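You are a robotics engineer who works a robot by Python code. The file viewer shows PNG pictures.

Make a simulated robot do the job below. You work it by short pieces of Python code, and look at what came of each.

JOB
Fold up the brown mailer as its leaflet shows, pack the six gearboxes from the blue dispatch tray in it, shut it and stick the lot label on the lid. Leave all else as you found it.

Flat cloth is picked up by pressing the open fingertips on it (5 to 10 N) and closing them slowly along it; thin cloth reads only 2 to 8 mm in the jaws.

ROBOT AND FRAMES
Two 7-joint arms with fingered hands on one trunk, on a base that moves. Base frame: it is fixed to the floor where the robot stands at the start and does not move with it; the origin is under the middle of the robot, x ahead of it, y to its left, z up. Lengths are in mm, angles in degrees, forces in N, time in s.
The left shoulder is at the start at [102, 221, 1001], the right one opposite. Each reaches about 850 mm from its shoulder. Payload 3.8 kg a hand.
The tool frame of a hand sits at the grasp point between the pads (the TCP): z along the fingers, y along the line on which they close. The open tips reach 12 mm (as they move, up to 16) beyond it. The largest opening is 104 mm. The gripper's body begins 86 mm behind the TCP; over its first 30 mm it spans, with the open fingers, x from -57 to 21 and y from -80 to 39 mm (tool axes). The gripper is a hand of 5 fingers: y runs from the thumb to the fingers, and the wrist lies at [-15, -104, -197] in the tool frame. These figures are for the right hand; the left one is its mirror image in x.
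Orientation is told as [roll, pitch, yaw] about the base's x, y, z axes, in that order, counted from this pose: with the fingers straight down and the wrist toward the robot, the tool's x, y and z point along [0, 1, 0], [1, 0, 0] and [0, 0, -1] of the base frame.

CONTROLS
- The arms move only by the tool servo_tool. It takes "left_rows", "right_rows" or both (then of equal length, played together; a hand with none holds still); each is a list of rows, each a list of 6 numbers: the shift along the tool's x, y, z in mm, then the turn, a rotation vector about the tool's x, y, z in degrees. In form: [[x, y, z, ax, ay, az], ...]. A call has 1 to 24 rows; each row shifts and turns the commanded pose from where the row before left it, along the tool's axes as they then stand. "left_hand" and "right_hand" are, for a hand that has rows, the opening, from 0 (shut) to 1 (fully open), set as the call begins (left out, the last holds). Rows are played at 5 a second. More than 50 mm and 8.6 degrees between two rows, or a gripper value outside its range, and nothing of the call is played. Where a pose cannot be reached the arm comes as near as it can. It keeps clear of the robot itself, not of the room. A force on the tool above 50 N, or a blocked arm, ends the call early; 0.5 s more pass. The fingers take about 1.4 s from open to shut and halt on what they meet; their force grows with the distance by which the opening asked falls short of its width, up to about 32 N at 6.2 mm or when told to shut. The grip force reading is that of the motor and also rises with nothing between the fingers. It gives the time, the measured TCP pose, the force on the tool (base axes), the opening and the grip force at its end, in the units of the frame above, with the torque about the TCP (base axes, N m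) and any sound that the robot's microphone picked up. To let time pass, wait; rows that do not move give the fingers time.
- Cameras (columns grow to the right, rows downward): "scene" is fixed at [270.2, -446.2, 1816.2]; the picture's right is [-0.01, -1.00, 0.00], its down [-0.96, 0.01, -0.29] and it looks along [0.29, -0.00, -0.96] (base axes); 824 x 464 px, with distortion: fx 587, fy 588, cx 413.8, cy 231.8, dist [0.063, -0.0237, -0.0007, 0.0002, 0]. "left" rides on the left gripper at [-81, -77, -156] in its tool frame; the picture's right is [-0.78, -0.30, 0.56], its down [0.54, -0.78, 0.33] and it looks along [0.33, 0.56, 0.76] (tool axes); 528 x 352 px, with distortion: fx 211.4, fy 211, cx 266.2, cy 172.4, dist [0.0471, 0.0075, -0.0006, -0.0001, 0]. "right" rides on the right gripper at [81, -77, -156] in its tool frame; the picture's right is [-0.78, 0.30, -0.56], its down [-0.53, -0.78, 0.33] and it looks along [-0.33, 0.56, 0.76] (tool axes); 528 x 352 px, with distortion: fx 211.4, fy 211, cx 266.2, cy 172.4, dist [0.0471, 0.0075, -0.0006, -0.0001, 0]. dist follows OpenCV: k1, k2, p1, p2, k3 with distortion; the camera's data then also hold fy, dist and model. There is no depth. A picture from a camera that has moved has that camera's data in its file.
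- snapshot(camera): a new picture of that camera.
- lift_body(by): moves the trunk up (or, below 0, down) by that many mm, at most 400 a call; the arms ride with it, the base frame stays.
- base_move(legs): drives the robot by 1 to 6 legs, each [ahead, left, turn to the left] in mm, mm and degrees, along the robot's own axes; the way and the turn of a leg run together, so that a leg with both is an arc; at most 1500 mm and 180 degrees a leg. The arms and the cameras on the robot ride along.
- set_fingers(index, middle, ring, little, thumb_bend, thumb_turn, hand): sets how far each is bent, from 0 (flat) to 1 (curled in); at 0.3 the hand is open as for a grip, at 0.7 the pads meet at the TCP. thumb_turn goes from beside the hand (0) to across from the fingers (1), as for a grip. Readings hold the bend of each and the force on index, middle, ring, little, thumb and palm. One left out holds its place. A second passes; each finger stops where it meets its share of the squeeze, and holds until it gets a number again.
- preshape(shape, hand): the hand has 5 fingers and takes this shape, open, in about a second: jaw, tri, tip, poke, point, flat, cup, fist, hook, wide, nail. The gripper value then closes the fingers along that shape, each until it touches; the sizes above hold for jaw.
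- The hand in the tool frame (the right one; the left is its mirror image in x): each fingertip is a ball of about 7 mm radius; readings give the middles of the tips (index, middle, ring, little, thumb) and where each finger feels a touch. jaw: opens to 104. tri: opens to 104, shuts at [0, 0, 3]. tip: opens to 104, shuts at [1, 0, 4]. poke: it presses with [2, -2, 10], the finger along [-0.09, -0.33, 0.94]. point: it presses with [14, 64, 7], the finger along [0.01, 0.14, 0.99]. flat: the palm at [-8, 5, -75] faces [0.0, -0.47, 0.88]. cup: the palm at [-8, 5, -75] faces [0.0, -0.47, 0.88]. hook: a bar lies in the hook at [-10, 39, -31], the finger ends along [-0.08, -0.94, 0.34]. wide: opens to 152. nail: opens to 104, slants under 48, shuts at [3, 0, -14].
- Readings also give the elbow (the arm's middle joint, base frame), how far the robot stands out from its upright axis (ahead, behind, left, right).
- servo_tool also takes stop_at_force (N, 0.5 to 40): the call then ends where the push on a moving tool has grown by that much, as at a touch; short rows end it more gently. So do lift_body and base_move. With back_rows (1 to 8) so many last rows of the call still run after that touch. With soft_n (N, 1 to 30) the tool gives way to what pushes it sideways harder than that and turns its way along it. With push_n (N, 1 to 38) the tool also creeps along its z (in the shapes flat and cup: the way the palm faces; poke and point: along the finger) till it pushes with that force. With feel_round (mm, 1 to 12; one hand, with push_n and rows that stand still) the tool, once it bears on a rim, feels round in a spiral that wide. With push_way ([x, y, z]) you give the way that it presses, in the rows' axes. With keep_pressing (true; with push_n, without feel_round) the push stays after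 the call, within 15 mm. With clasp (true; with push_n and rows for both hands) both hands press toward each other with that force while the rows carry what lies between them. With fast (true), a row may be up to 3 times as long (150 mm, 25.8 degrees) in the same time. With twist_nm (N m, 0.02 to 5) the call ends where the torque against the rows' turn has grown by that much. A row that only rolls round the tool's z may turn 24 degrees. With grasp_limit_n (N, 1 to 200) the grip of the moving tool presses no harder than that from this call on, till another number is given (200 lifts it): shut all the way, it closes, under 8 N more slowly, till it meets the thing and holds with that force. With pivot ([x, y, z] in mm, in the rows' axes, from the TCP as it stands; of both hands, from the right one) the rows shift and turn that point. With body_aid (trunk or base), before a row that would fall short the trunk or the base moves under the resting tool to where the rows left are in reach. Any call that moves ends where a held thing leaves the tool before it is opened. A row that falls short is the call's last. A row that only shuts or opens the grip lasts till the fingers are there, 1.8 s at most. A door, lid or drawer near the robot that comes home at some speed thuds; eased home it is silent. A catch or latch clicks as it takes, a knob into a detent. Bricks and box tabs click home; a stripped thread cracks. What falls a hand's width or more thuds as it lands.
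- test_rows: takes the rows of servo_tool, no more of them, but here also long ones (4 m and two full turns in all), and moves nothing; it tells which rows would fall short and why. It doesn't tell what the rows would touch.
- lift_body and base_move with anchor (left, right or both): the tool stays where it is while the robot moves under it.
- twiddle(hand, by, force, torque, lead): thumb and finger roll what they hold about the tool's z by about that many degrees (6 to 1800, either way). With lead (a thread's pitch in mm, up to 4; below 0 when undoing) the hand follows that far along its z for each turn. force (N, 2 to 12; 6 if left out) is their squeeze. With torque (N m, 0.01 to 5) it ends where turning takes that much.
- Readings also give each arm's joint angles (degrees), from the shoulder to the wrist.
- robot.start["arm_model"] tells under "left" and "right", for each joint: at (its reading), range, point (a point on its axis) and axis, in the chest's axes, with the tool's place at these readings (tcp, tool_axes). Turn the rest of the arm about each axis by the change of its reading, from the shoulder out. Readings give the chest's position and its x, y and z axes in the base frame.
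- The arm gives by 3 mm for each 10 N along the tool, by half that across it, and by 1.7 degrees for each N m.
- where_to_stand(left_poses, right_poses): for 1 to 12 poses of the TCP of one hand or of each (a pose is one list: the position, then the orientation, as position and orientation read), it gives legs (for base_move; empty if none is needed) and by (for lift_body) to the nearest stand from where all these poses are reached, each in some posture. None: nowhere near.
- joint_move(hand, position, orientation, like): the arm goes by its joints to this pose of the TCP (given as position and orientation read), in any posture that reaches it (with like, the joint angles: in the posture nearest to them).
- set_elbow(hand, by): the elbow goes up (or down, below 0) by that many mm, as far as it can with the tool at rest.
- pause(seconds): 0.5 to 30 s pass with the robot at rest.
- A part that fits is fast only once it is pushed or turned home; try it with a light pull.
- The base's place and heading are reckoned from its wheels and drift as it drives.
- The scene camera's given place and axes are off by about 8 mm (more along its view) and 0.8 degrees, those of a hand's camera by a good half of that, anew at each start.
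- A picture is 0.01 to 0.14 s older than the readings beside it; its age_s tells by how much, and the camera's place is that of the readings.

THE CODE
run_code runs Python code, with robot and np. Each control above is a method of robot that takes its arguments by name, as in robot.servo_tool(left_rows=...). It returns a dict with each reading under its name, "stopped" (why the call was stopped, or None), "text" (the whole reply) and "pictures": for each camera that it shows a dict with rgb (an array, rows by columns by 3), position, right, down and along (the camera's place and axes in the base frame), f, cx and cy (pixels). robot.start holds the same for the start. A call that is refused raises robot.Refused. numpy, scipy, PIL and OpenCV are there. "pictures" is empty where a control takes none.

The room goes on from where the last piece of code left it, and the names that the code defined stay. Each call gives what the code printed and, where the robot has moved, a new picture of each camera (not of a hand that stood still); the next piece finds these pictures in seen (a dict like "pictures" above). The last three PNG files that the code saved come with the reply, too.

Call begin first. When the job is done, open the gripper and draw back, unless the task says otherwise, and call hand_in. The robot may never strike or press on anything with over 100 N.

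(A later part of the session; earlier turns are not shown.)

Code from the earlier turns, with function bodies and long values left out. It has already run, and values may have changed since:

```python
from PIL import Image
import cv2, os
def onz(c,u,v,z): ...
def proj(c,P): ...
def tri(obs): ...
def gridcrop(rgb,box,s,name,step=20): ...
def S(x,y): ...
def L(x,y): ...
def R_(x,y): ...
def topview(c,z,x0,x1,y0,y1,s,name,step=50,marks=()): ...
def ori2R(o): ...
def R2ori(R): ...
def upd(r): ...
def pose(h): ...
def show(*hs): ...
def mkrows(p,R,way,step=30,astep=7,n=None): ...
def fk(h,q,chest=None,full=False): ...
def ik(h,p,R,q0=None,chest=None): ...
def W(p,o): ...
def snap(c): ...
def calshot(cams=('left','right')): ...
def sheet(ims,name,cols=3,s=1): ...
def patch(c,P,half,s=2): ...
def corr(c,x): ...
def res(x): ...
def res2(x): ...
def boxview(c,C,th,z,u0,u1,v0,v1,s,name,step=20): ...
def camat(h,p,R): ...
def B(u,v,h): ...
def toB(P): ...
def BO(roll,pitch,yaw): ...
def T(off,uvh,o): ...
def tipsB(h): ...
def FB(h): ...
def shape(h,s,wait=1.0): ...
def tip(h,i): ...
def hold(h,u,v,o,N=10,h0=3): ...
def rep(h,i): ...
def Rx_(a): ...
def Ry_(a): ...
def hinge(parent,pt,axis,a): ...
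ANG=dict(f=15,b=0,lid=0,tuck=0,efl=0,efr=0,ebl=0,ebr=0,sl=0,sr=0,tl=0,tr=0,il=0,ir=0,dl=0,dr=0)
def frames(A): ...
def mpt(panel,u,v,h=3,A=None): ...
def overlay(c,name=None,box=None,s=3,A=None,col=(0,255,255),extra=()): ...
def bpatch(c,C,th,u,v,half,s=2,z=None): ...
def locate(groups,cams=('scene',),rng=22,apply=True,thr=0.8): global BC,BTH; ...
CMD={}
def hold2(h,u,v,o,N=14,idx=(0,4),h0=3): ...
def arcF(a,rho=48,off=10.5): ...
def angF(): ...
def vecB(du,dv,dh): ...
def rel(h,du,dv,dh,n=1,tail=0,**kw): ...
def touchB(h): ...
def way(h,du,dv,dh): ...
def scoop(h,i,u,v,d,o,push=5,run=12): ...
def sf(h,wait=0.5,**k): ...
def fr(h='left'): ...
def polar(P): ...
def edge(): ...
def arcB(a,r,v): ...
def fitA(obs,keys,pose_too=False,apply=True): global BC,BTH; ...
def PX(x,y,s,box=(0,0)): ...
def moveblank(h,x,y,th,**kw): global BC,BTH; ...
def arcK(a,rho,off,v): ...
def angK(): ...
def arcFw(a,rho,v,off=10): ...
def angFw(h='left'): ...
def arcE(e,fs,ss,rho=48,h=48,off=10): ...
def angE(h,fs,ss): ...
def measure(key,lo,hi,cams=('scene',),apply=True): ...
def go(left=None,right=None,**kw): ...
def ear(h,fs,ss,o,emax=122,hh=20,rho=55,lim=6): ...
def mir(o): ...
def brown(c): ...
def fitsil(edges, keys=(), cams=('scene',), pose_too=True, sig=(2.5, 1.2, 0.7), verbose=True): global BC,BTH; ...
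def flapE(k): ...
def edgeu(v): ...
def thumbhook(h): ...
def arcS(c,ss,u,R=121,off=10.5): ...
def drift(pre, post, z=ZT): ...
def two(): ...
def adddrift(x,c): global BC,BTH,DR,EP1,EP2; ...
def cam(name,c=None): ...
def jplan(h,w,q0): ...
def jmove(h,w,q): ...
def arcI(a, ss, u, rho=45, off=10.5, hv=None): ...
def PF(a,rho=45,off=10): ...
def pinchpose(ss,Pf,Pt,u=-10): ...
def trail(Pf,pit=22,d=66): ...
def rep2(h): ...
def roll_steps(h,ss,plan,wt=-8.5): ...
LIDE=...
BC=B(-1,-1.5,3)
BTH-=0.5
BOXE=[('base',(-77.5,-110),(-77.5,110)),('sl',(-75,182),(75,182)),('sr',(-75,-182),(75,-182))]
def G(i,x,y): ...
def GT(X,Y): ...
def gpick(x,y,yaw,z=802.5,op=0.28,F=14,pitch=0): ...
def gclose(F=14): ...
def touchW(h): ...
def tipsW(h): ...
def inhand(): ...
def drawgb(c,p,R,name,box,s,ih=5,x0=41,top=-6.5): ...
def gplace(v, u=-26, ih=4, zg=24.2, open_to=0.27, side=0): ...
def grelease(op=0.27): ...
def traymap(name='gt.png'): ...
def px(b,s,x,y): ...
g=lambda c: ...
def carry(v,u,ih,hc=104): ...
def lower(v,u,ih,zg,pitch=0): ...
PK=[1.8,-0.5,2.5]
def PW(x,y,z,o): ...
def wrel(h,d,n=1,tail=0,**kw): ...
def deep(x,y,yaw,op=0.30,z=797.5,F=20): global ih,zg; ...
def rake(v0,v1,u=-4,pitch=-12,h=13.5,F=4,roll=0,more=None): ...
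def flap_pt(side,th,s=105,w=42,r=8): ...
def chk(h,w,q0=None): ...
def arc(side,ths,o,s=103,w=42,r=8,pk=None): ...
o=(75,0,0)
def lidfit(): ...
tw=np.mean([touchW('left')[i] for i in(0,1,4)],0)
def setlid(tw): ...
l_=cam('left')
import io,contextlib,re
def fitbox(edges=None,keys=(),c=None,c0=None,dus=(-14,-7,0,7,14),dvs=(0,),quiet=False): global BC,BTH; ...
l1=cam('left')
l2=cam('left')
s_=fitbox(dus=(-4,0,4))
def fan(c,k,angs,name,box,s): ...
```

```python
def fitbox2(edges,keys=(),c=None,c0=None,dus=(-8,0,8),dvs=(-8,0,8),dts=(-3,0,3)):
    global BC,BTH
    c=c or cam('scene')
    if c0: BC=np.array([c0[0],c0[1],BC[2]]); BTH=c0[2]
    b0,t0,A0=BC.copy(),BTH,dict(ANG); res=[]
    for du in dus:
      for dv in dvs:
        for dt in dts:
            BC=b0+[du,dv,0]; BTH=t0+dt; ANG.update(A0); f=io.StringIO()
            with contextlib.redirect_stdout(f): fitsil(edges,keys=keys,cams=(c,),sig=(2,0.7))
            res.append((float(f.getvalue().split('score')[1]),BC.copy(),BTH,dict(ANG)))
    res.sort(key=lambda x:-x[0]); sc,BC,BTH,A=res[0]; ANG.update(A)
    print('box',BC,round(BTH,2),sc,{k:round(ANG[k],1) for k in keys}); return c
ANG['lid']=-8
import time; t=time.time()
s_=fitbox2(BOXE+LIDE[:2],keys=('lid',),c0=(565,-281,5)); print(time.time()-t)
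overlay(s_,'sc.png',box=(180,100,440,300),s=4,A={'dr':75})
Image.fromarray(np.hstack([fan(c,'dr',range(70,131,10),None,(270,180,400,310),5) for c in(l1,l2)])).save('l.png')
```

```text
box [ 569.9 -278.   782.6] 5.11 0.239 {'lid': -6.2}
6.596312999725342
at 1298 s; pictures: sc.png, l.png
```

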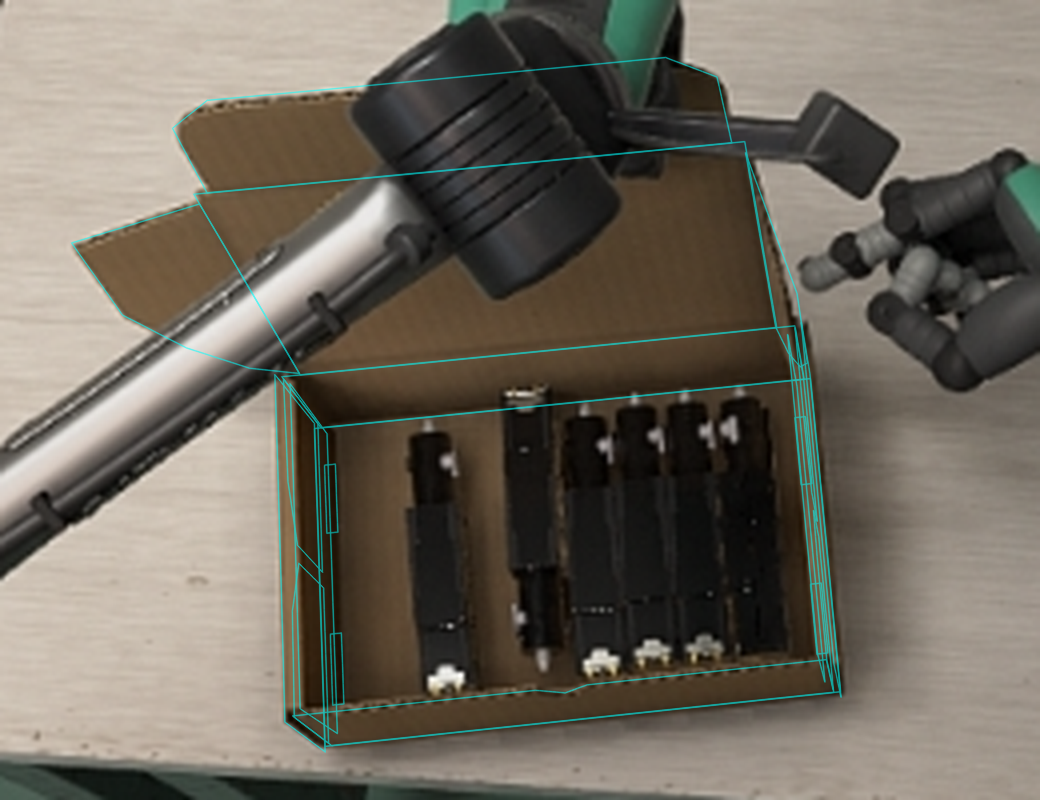

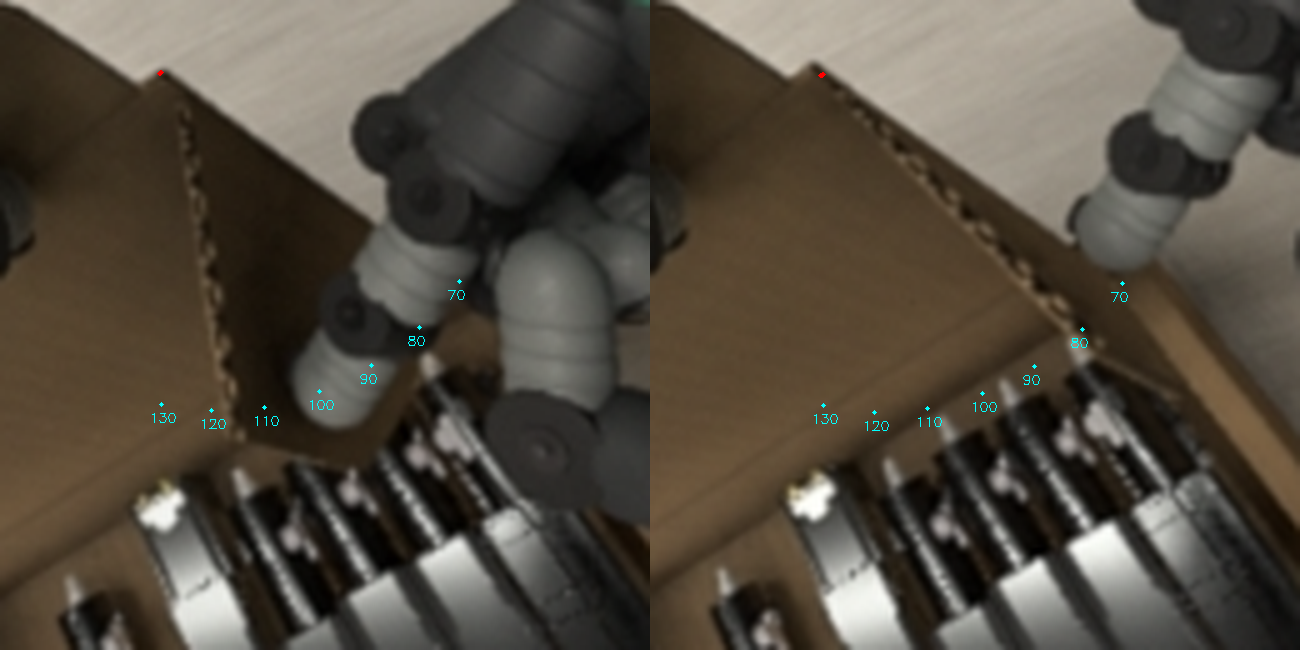

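```python
setlid(np.mean([touchW('left')[i] for i in(0,1,4)],0))
r=go(right=arc(-1,list(range(70,126,5))+[129],o,w=42,r=10),step=4,stop_at_force=9,tail=3); rep2('right'); print(touchB('right'))
l1=cam('left')
r=go(right=arc(-1,range(120,59,-10),o,w=42,r=12),step=6,tail=3); rep2('right')
l2=cam('left'); s_=fitbox2(BOXE+LIDE[:2],keys=('lid',),dus=(-5,0,5),dvs=(-5,0,5),dts=(-2,0,2))
Image.fromarray(np.hstack([fan(c,'dr',range(70,141,10),None,(270,180,400,310),5) for c in(l1,l2)])).save('l.png')
overlay(s_,'sc.png',box=(330,120,410,210),s=9,A={'dr':91});
```

```text
lid -3.8
  idx [ 43.7 -86.1 174.8] mid [  41.  -136.8  177.5] th [  42.1 -127.1  190.2] F [-1.  -1.6 -0.6] ff [2.0, 0.1, 0.0, 0.0, 0.0, 0.0] w 0.0 oF [1.9 1.3 0.2]
[[46.6, -77.1, 176.1], None, None, None, None]
  idx [  56.4 -135.3  174.3] mid [  51.8 -186.2  176.5] th [  52.8 -176.5  189.2] F [ 0.5  0.1 -0.1] ff [0.0, 0.1, 0.0, 0.0, 0.0, 0.1] w 0.0 oF [-0.3  1.   1. ]
box [ 570.9 -278.2  782.6] 5.75 0.239 {'lid': -6.0}
at 1305 s; pictures: scene, right, l.png, sc.png
```

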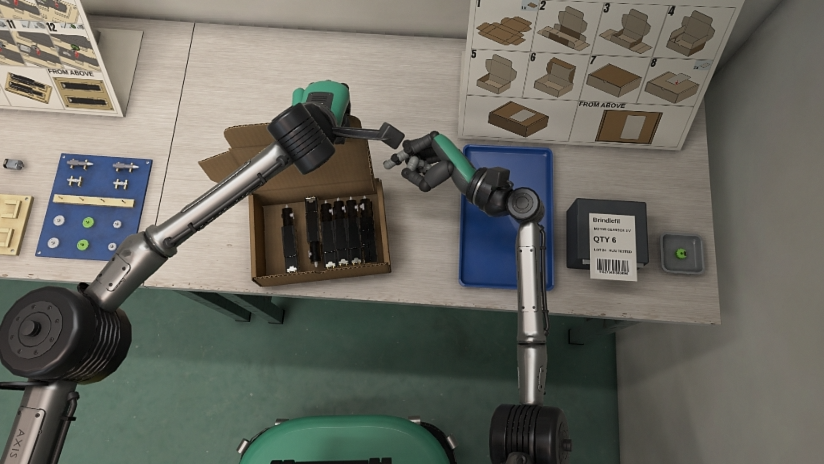

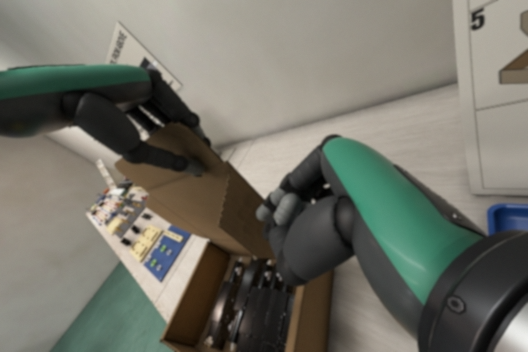

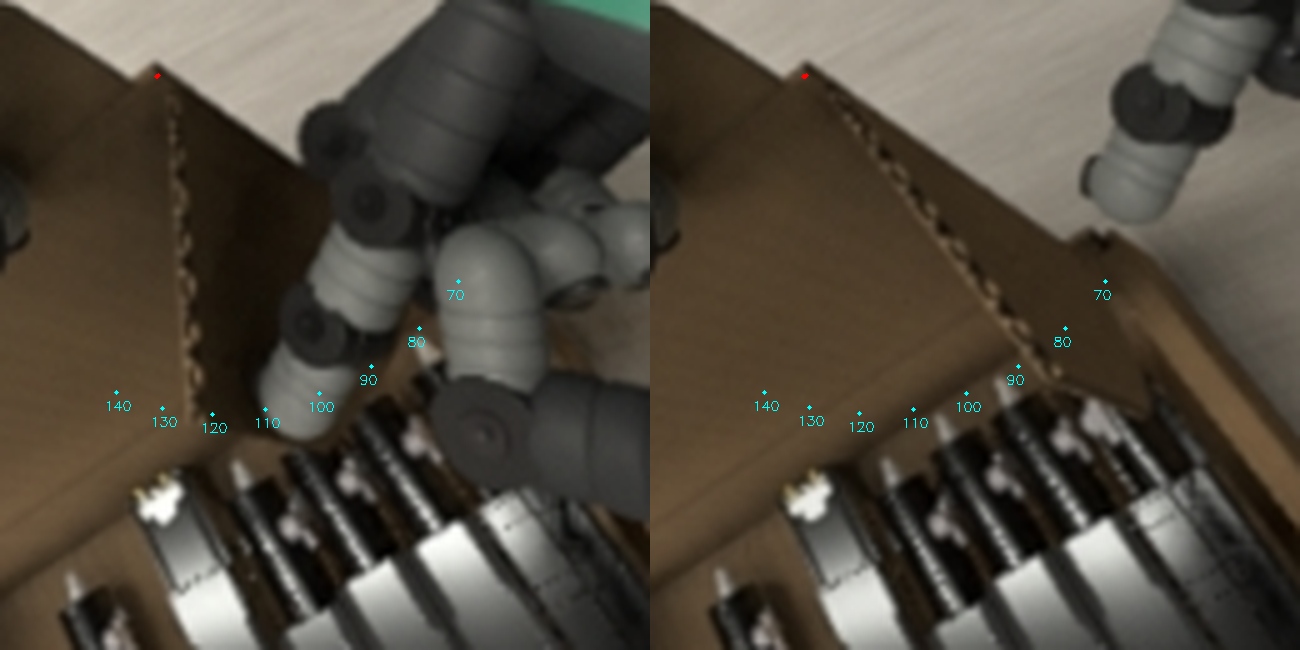

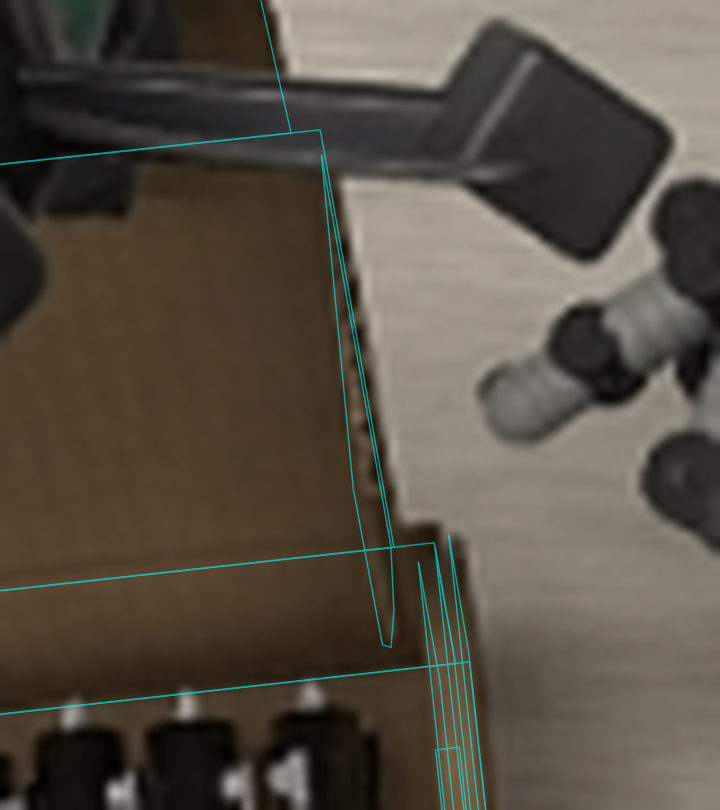

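```python
ANG['lid']=-5
r=go(right=arc(-1,list(range(70,131,5))+[134],o,w=39,r=10),step=4,stop_at_force=9,tail=3); rep2('right'); print(touchB('right'))
l1=cam('left')
r=go(right=arc(-1,range(120,59,-10),o,w=42,r=12),step=6,tail=3); rep2('right')
l2=cam('left'); s_=fitbox2(BOXE+LIDE[:2],keys=('lid',),dus=(-3,3),dvs=(-3,3),dts=(-1,1))
Image.fromarray(np.hstack([fan(c,'dr',range(70,141,10),None,(270,180,400,310),5) for c in(l1,l2)])).save('l.png')
overlay(s_,'sc.png',box=(330,120,410,210),s=9,A={'dr':91});
```

```text
idx [ 51.1 -82.7 174.9] mid [  47.9 -133.6  177.5] th [  48.8 -123.9  190.2] F [-1.9 -1.7 -0.2] ff [2.5, 0.0, 0.0, 0.0, 0.0, 0.0] w 0.0 oF [1.4 1.5 0.1]
[[54.0, -73.9, 175.0], None, None, None, None]
  idx [  58.2 -133.9  173.6] mid [  54.1 -185.5  176.8] th [  55.  -175.8  189.5] F [ 0.1 -0.   0. ] ff [0.1, 0.1, 0.0, 0.1, 0.0, 0.0] w 0.0 oF [0.4 0.2 0.2]
box [ 572.1 -278.2  782.6] 5.84 0.24 {'lid': -5.5}
at 1313 s; pictures: scene, right, l.png, sc.png
```

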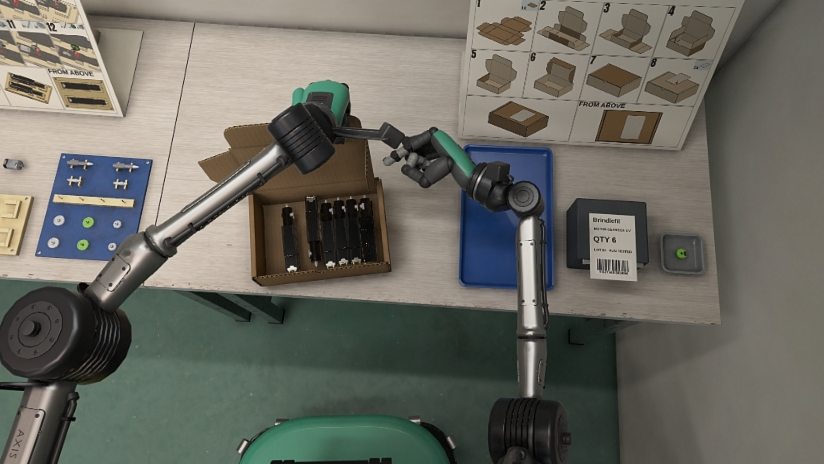

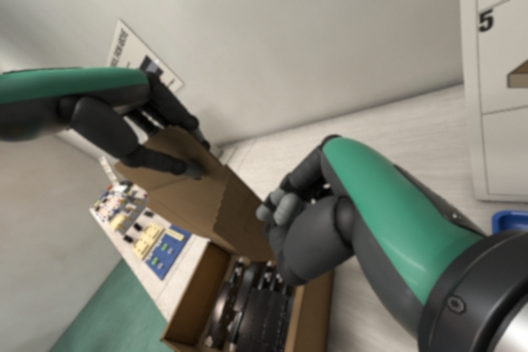

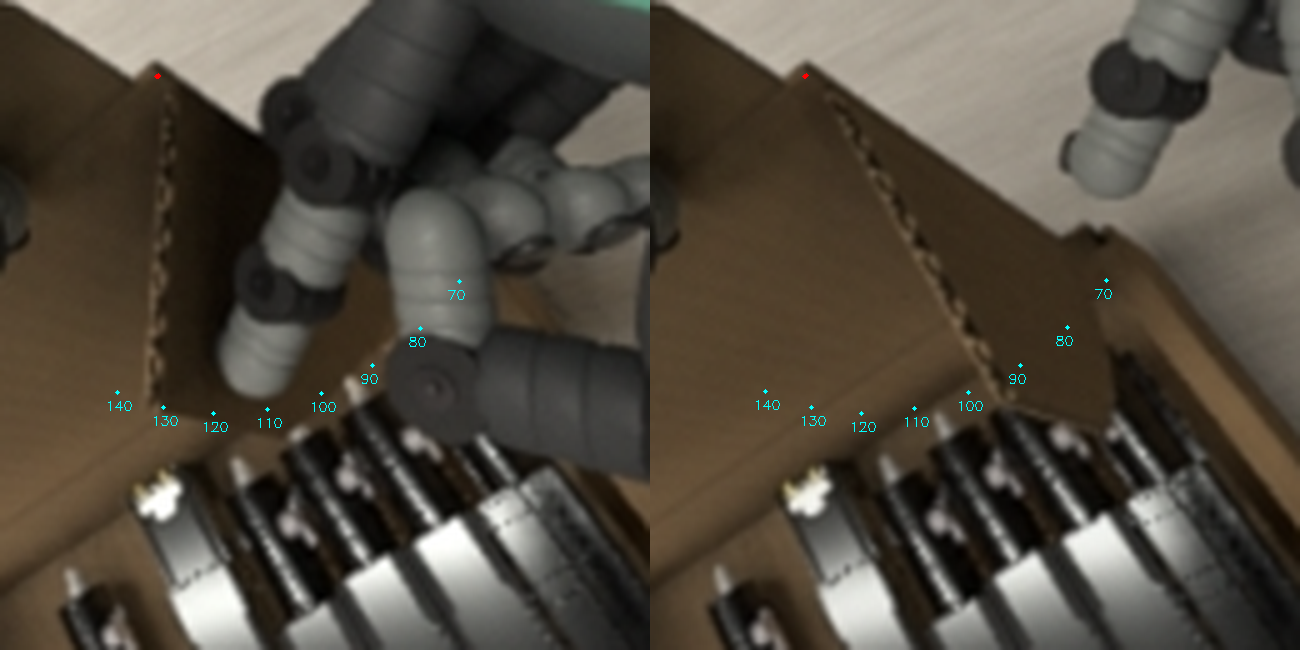

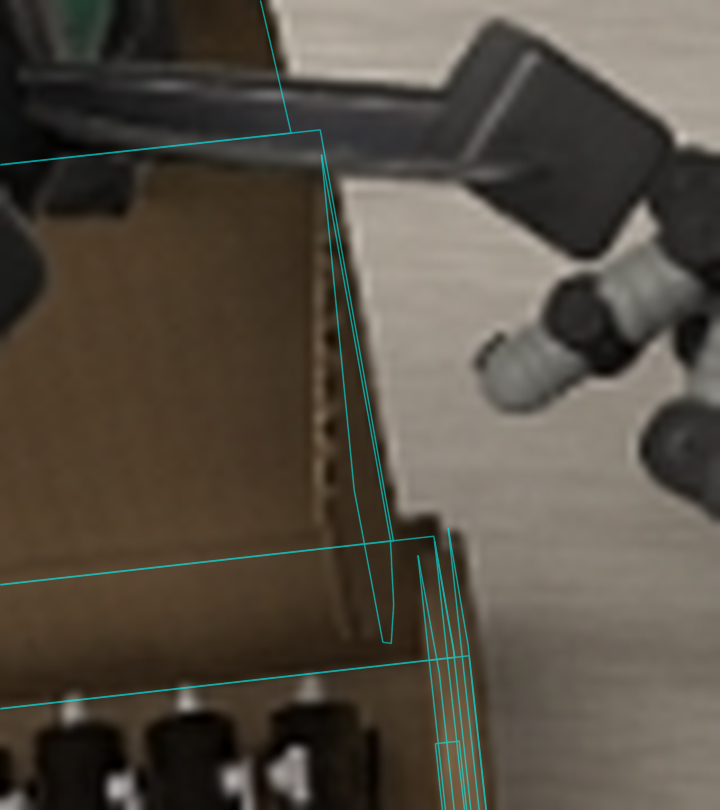

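```python
ANG['dr']=95
r=go(right=[T(PK,(40,-200,185),(60,0,5)),T([0,0,0],(-10,-235,230),(15,0,15))],step=20,astep=6,tail=1); show('right')
upd(robot.servo_tool(left_rows=[[0]*6]*6,left_hand=0.36,grasp_limit_n=200)); show('left')
p,R=pose('left')
r=go(left=[(p+[6,0,85],R)],step=12,sync=True,tail=1); assert not r['stopped']
r=go(left=[W([600,-200,1105],[0,0,-10]),W([560,-20,1080],[0,0,-25])],step=25,astep=5,tail=1); show('left')
shape('left','poke',0.5); shape('right','jaw',0.5)
s_=fitbox2(BOXE+LIDE[:2]+LIDE[4:],keys=('lid',),dus=(-3,3),dvs=(-3,3),dts=(-1,1))
overlay(s_,'sc.png',box=(180,100,440,300),s=4);
```

```text
right p [ 585.3 -511.1 1010.9] o [14.9 -0.3 21. ] F [ 0.4 -0.4 -0.7] w 0.0 ff [0.1, 0.1, 0.0, 0.0, 0.0, 0.1] q [51, 49, -25, 93, 73, -79, 6]
left p [ 671.3 -339.  1006. ] o [ 0.   0.1 -2.5] F [0.2 0.2 0.2] w 38.1 ff [0.0, 0.0, 0.1, 0.0, 0.0, 0.0] q [93, -1, -80, 54, 52, -74, 55]
left p [ 557.3  -20.3 1081.8] o [ -0.1  -0.3 -24.8] F [0.  0.7 0.7] w 38.1 ff [0.0, 0.1, 0.1, 0.0, 0.1, 0.0] q [94, 66, -72, 105, 84, -69, 16]
left poke [[-1.9, 0.4, 3.2], [9.1, -3.5, -46.8], [25.4, -6.3, -55.9], [37.0, -8.5, -60.6], [-7.2, -3.9, -39.3]]
right jaw [[5.2, 57.7, 3.2], [-10.6, 59.2, 3.5], [-27.3, 60.2, 0.2], [-43.3, 56.8, -18.4], [0.0, -60.0, 1.6]]
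box [ 572.2 -278.7  782.6] 5.67 0.256 {'lid': -5.0}
at 1328 s; pictures: scene, right, left, sc.png
```

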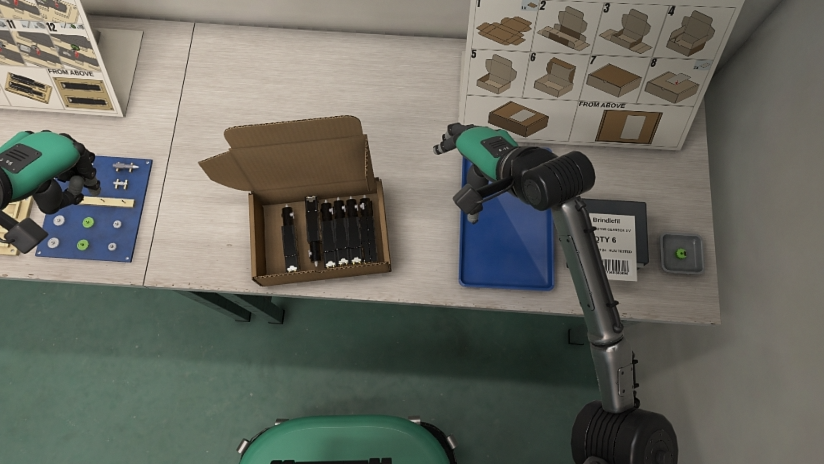

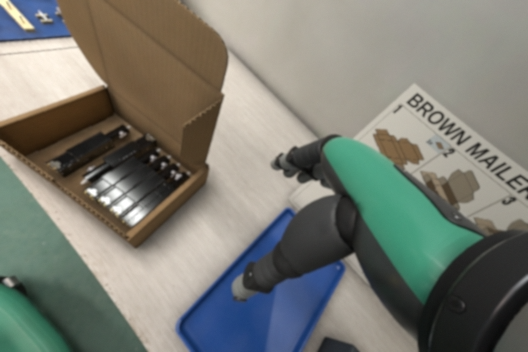

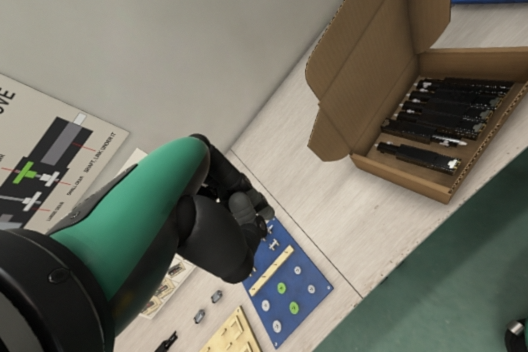

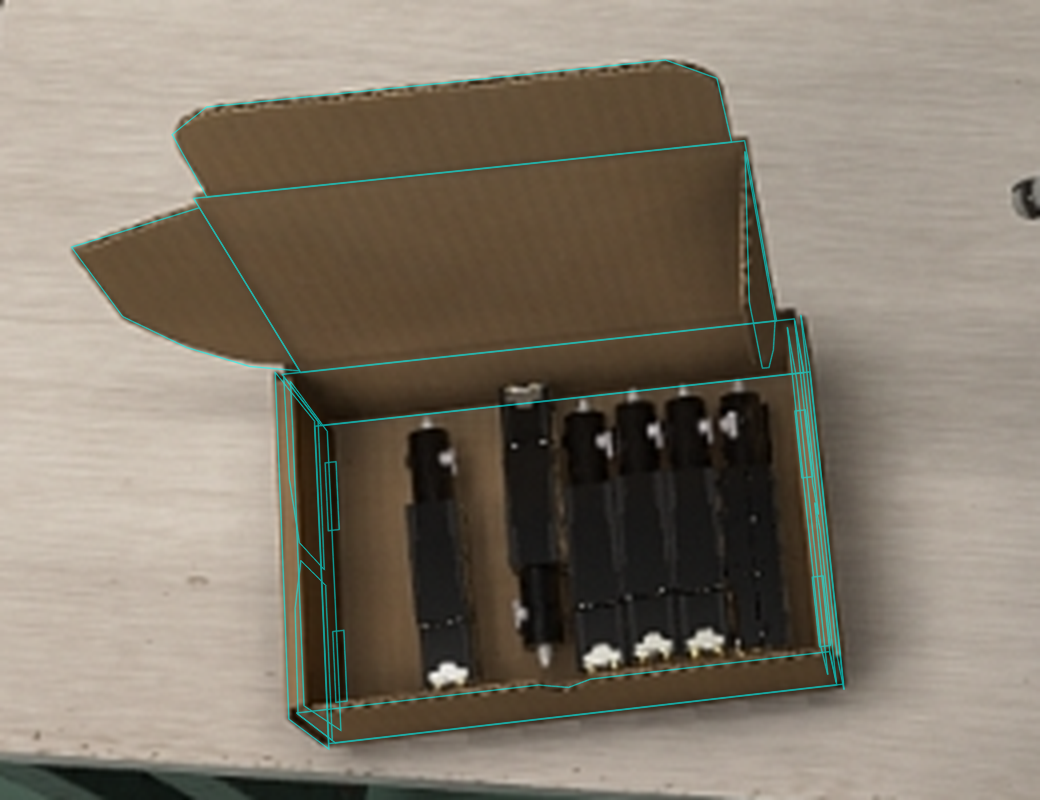

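```python
ANG['lid']=-4
ut=mpt('tuck',350,70,1.5)[0]; up=mpt('tuck',299,70,1.5)[0]; print(ut,up)
r=go(right=[T([0,0,0],(10,-200,315),(0,0,10)),T([0,0,0],(60,0,315),(0,0,6)),T([0,0,0],(ut,74,300),(0,0,4))],right_hand=0.36,grasp_limit_n=200,step=25,astep=5,tail=2); show('right')
PKL=[-1.8,0,3]; oL=(-75,0,0)
r=go(left=[T(PKL,(30,245,220),(-45,0,-15)),T(PKL,(110,200,175),oL)],step=20,astep=6,tail=2); show('left')
r=go(right=[T([0,0,0],(ut-3,74,280),(0,0,4)),T([0,0,0],(up,74,225),(0,0,4))],step=6,stop_at_force=2.5,tail=2); show('right'); print(tipsB('right'))
l_=cam('left'); overlay(l_,'l.png',box=(200,50,528,330),s=3,extra=[tipsW('left')[0]])
r_=cam('right'); overlay(r_,'r.png',box=(50,100,350,352),s=3.5,extra=[tipsW('right')[i] for i in(0,1,2,4)]);
```

```text
94.82383118774742 90.37888830761685
right p [ 657.6 -193.9 1081.2] o [ 0.1 -0.3 10.1] F [-0.3  0.4  0.1] w 37.1 ff [0.1, 0.0, 0.0, 0.0, 0.0, 0.0] q [86, -1, -53, 61, 37, -86, 37]
  off target left [-0.1  1.3 -3.8] 0.6
left p [661.4 -64.2 949.7] o [-74.6   0.3   5.4] F [-0.1 -0.1  0. ] w 0.0 ff [0.0, 0.0, 0.0, 0.0, 0.0, 0.1] q [50, 50, -52, 71, 144, -32, -6]
right p [ 654.3 -194.2 1005.9] o [ 0.1 -0.3 10.1] F [-0.3 -0.7 -0.4] w 37.1 ff [0.0, 0.0, 0.0, 0.0, 0.0, 0.0] q [77, 1, -56, 65, 33, -81, 40]
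[[115.9  84.5 222.2]
 [115.7  66.8 223.1]
 [118.   50.9 226.8]
 [121.9  35.5 238.4]
 [ 64.   73.8 223.3]]
at 1339 s; pictures: scene, right, left, l.png, r.png
```

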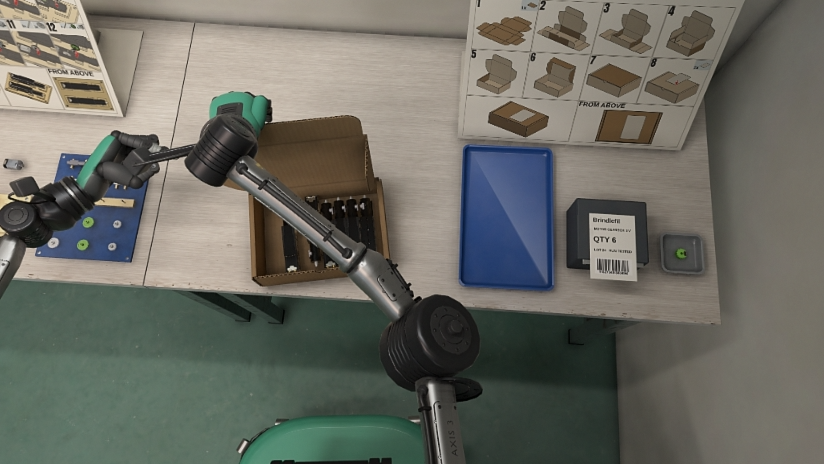

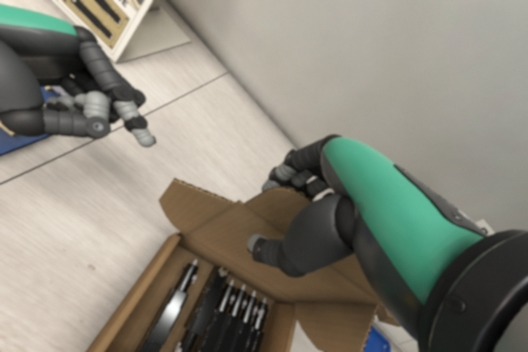

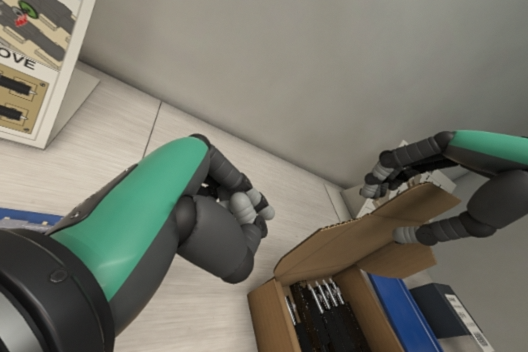

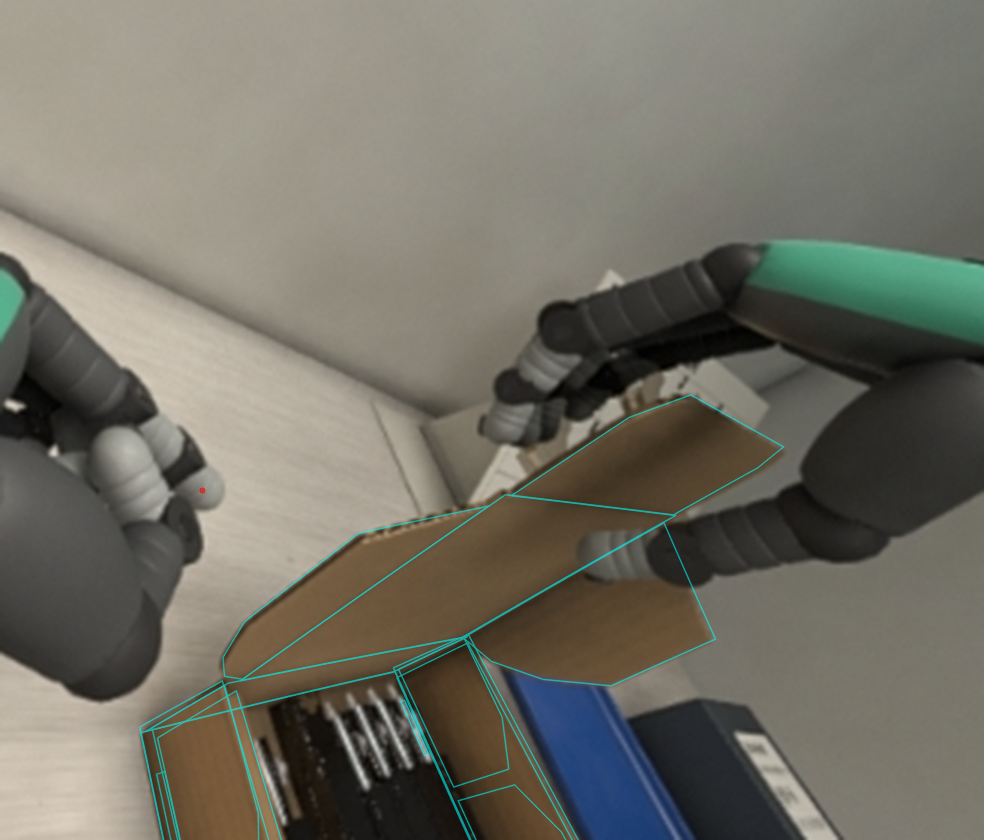

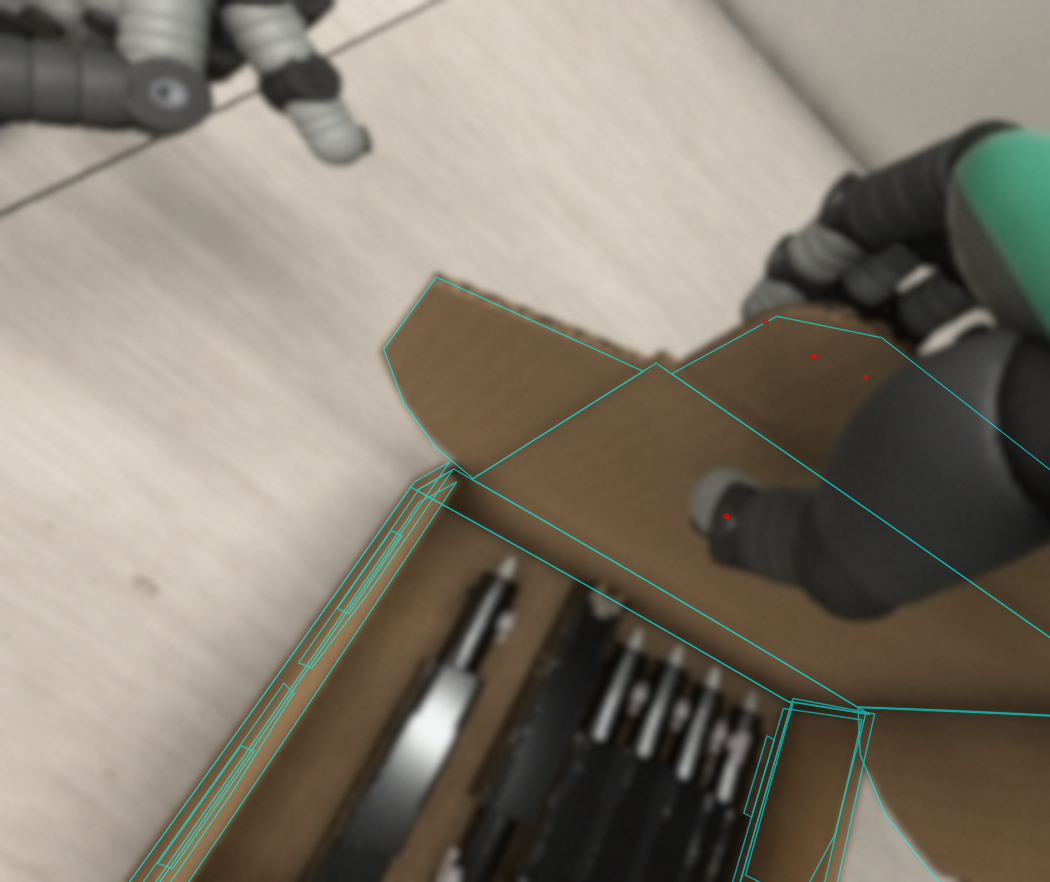

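```python
upd(robot.set_elbow(hand='left',by=-80)); CMD.pop('left',None); show('left')
upd(robot.servo_tool(right_rows=[[0]*6]*9,right_hand=0.0,grasp_limit_n=16)); show('right'); print(touchB('right'))
p0=flap_pt(1,0,110,42,8)
r=go(left=[T(PKL,p0+[12,30,0],oL),T(PKL,p0+[8,0,0],oL)],step=8,stop_at_force=2.5,tail=1); rep2('left')
assert not r['stopped']
r=go(left=arc(1,range(0,46,5),oL,s=110,w=42),step=4,stop_at_force=9,tail=2); rep2('left'); print(touchB('left'))
assert not r['stopped']
r=go(left=arc(1,range(50,91,5),oL,s=110,w=42,r=9),step=4,stop_at_force=9,tail=3); rep2('left'); print(touchB('left'))
r_=cam('right'); s_=fitbox2(BOXE+LIDE[4:5]+LIDE[6:],keys=('lid',))
overlay(r_,'r.png',box=(50,100,350,352),s=3.5,A={'dl':90},extra=[tipsW('left')[0]]); overlay(s_,'sc.png',box=(180,100,440,300),s=4,A={'dl':90});
```

```text
left p [661.6 -63.9 949.4] o [-74.6   0.4   5.5] F [-0.2  0.2 -1.2] w 0.0 ff [0.0, 0.0, 0.0, 0.0, 0.0, 0.0] q [34, 29, -10, 71, 98, -51, 11]
right p [ 654.4 -194.4 1006.3] o [ 0.2 -0.3  9.9] F [ 0.  -1.1  0.2] w 0.1 ff [8.0, 5.2, 2.2, 0.8, 16.0, 0.0] q [77, 1, -56, 65, 33, -81, 40]
[[90.7, 83.2, 224.7], [91.1, 65.5, 222.8], [89.4, 48.5, 226.5], [89.7, 33.9, 240.4], [88.5, 75.7, 223.3]]
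  idx [103.7 145.4 177.9] mid [100.1 196.6 180.1] th [100.2 187.3 194. ] F [-0.5 -0.4 -0.1] ff [0.0, 0.0, 0.1, 0.1, 0.0, 0.1] w 0.0 oF [0.1 0.1 0.5]
  idx [ 64.8 141.2 180.5] mid [ 60.6 192.3 182. ] th [ 60.7 183.  195.9] F [ 3.9  0.9 -1.2] ff [3.2, 0.0, 0.0, 0.1, 0.1, 0.0] w 0.0 oF [-3.1 -0.3 -0.3]
[[60.9, 139.0, 180.1], None, None, None, None]
  idx [ 46.4 116.  182.1] mid [ 40.1 168.  184.6] th [ 40.2 158.7 198.5] F [1.7 2.4 1.5] ff [2.7, 0.0, 0.1, 0.0, 0.0, 0.1] w 0.0 oF [-2.6 -1.9 -0.4]
[[51.5, 109.2, 182.6], None, None, None, None]
box [ 566.6 -280.7  782.6] 5.08 0.206 {'lid': -6.1}
at 1352 s; pictures: scene, right, left, r.png, sc.png
```

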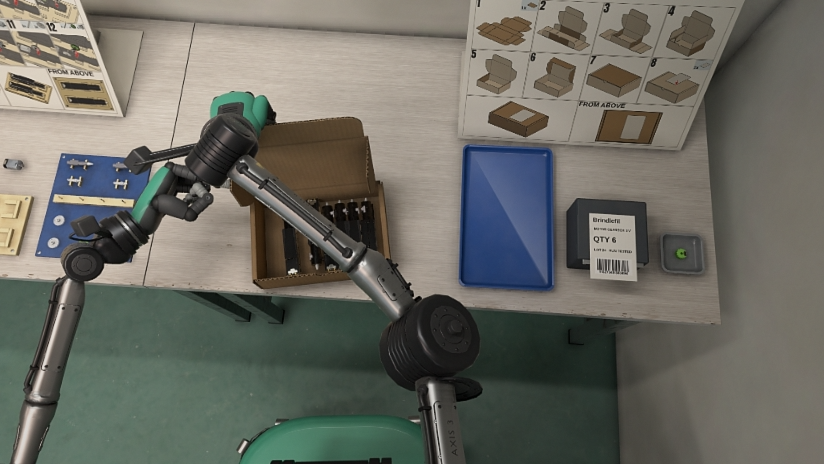

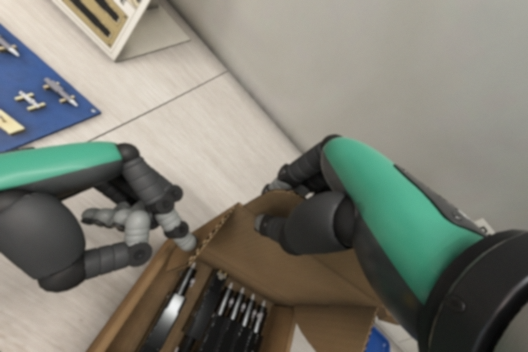

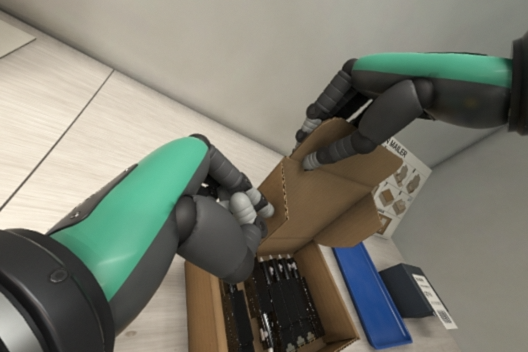

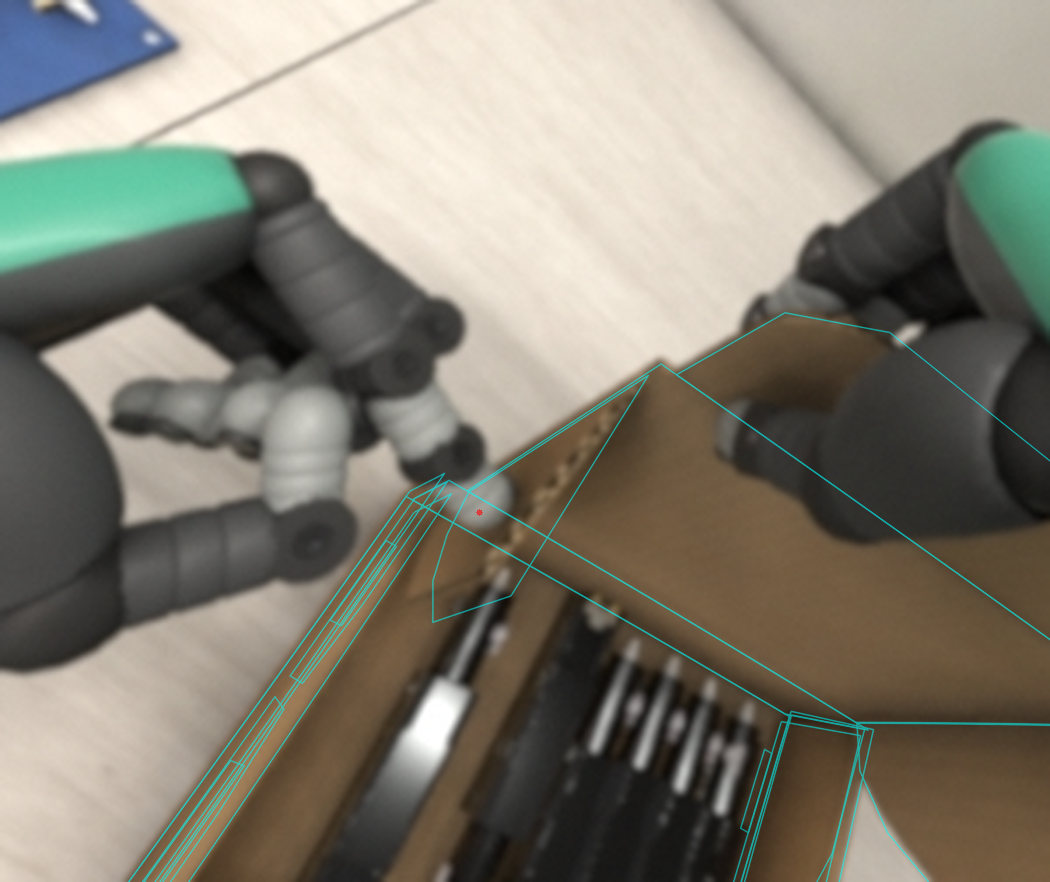

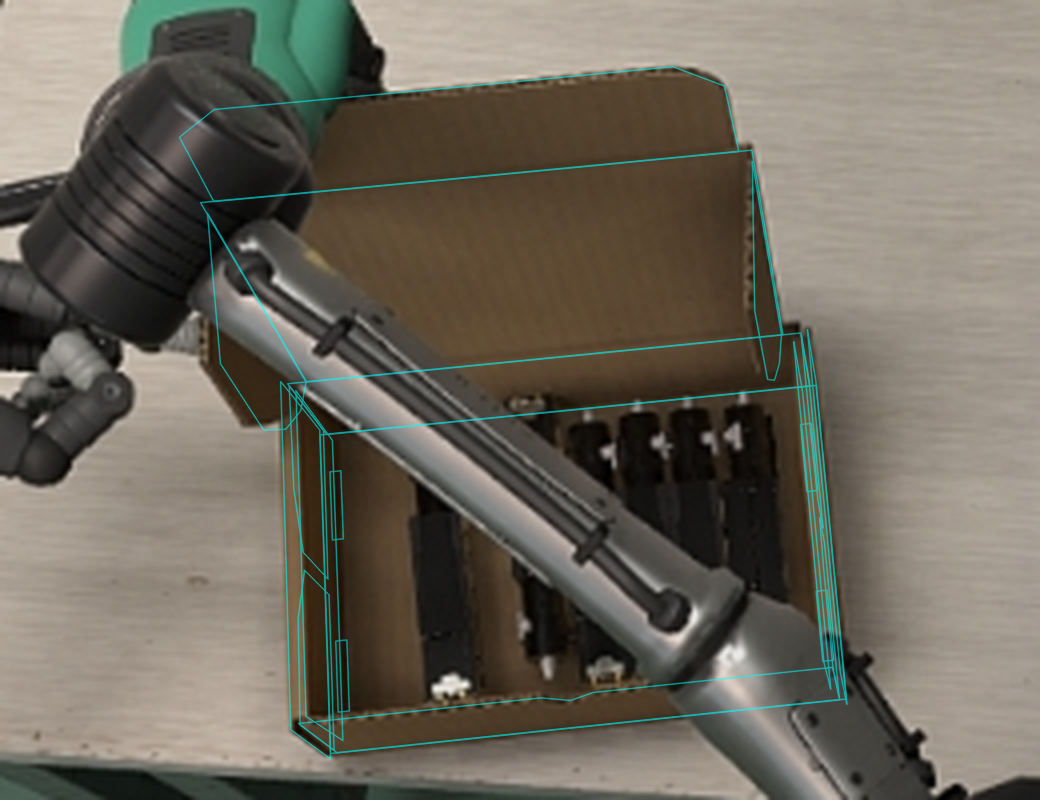

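```python
print(tipsB('left')[0],flap_pt(1,83,110,42,9))
def pushflap(top,w=39,r=9,start=90):
    global s_
    r_=go(left=arc(1,list(range(start,top-2,5))+[top],oL,s=106,w=w,r=r),step=3.5,stop_at_force=9,tail=3); rep2('left'); print(touchB('left'))
    c1=cam('right')
    r_=go(left=arc(1,range(120,59,-10),oL,s=106,w=42,r=12),step=6,tail=3); rep2('left')
    c2=cam('right'); s_=fitbox2(BOXE+LIDE[4:5]+LIDE[6:],keys=('lid',),dus=(-5,0,5),dvs=(-6,0,6),dts=(-2.5,0,2.5))
    Image.fromarray(np.hstack([fan(c,'dl',range(70,141,10),None,(140,180,270,310),5) for c in(c1,c2)])).save('r.png')
    overlay(s_,'sc.png',box=(180,100,440,300),s=4,A={'dl':90})
pushflap(126)
```

```text
[ 51.  118.  182.1] [ 50.2 120.  181.6]
  idx [ 54.1  89.1 178.8] mid [ 47.7 141.  181.3] th [ 47.9 131.7 195.2] F [-0.3  2.8 -0.3] ff [2.3, 0.1, 0.0, 0.1, 0.1, 0.0] w 0.0 oF [ 0.3 -3.   1.2]
[[58.0, 81.9, 179.0], None, None, None, None]
  idx [ 61.5 135.4 176.9] mid [ 56.7 186.6 178.5] th [ 56.9 177.3 192.4] F [ 0.1 -0.6 -0.2] ff [0.0, 0.0, 0.0, 0.0, 0.0, 0.0] w 0.0 oF [ 0.6 -0.7  0.1]
box [ 571.1 -276.7  782.6] 4.05 0.2 {'lid': -4.0}
at 1360 s; pictures: scene, left, r.png, sc.png
```

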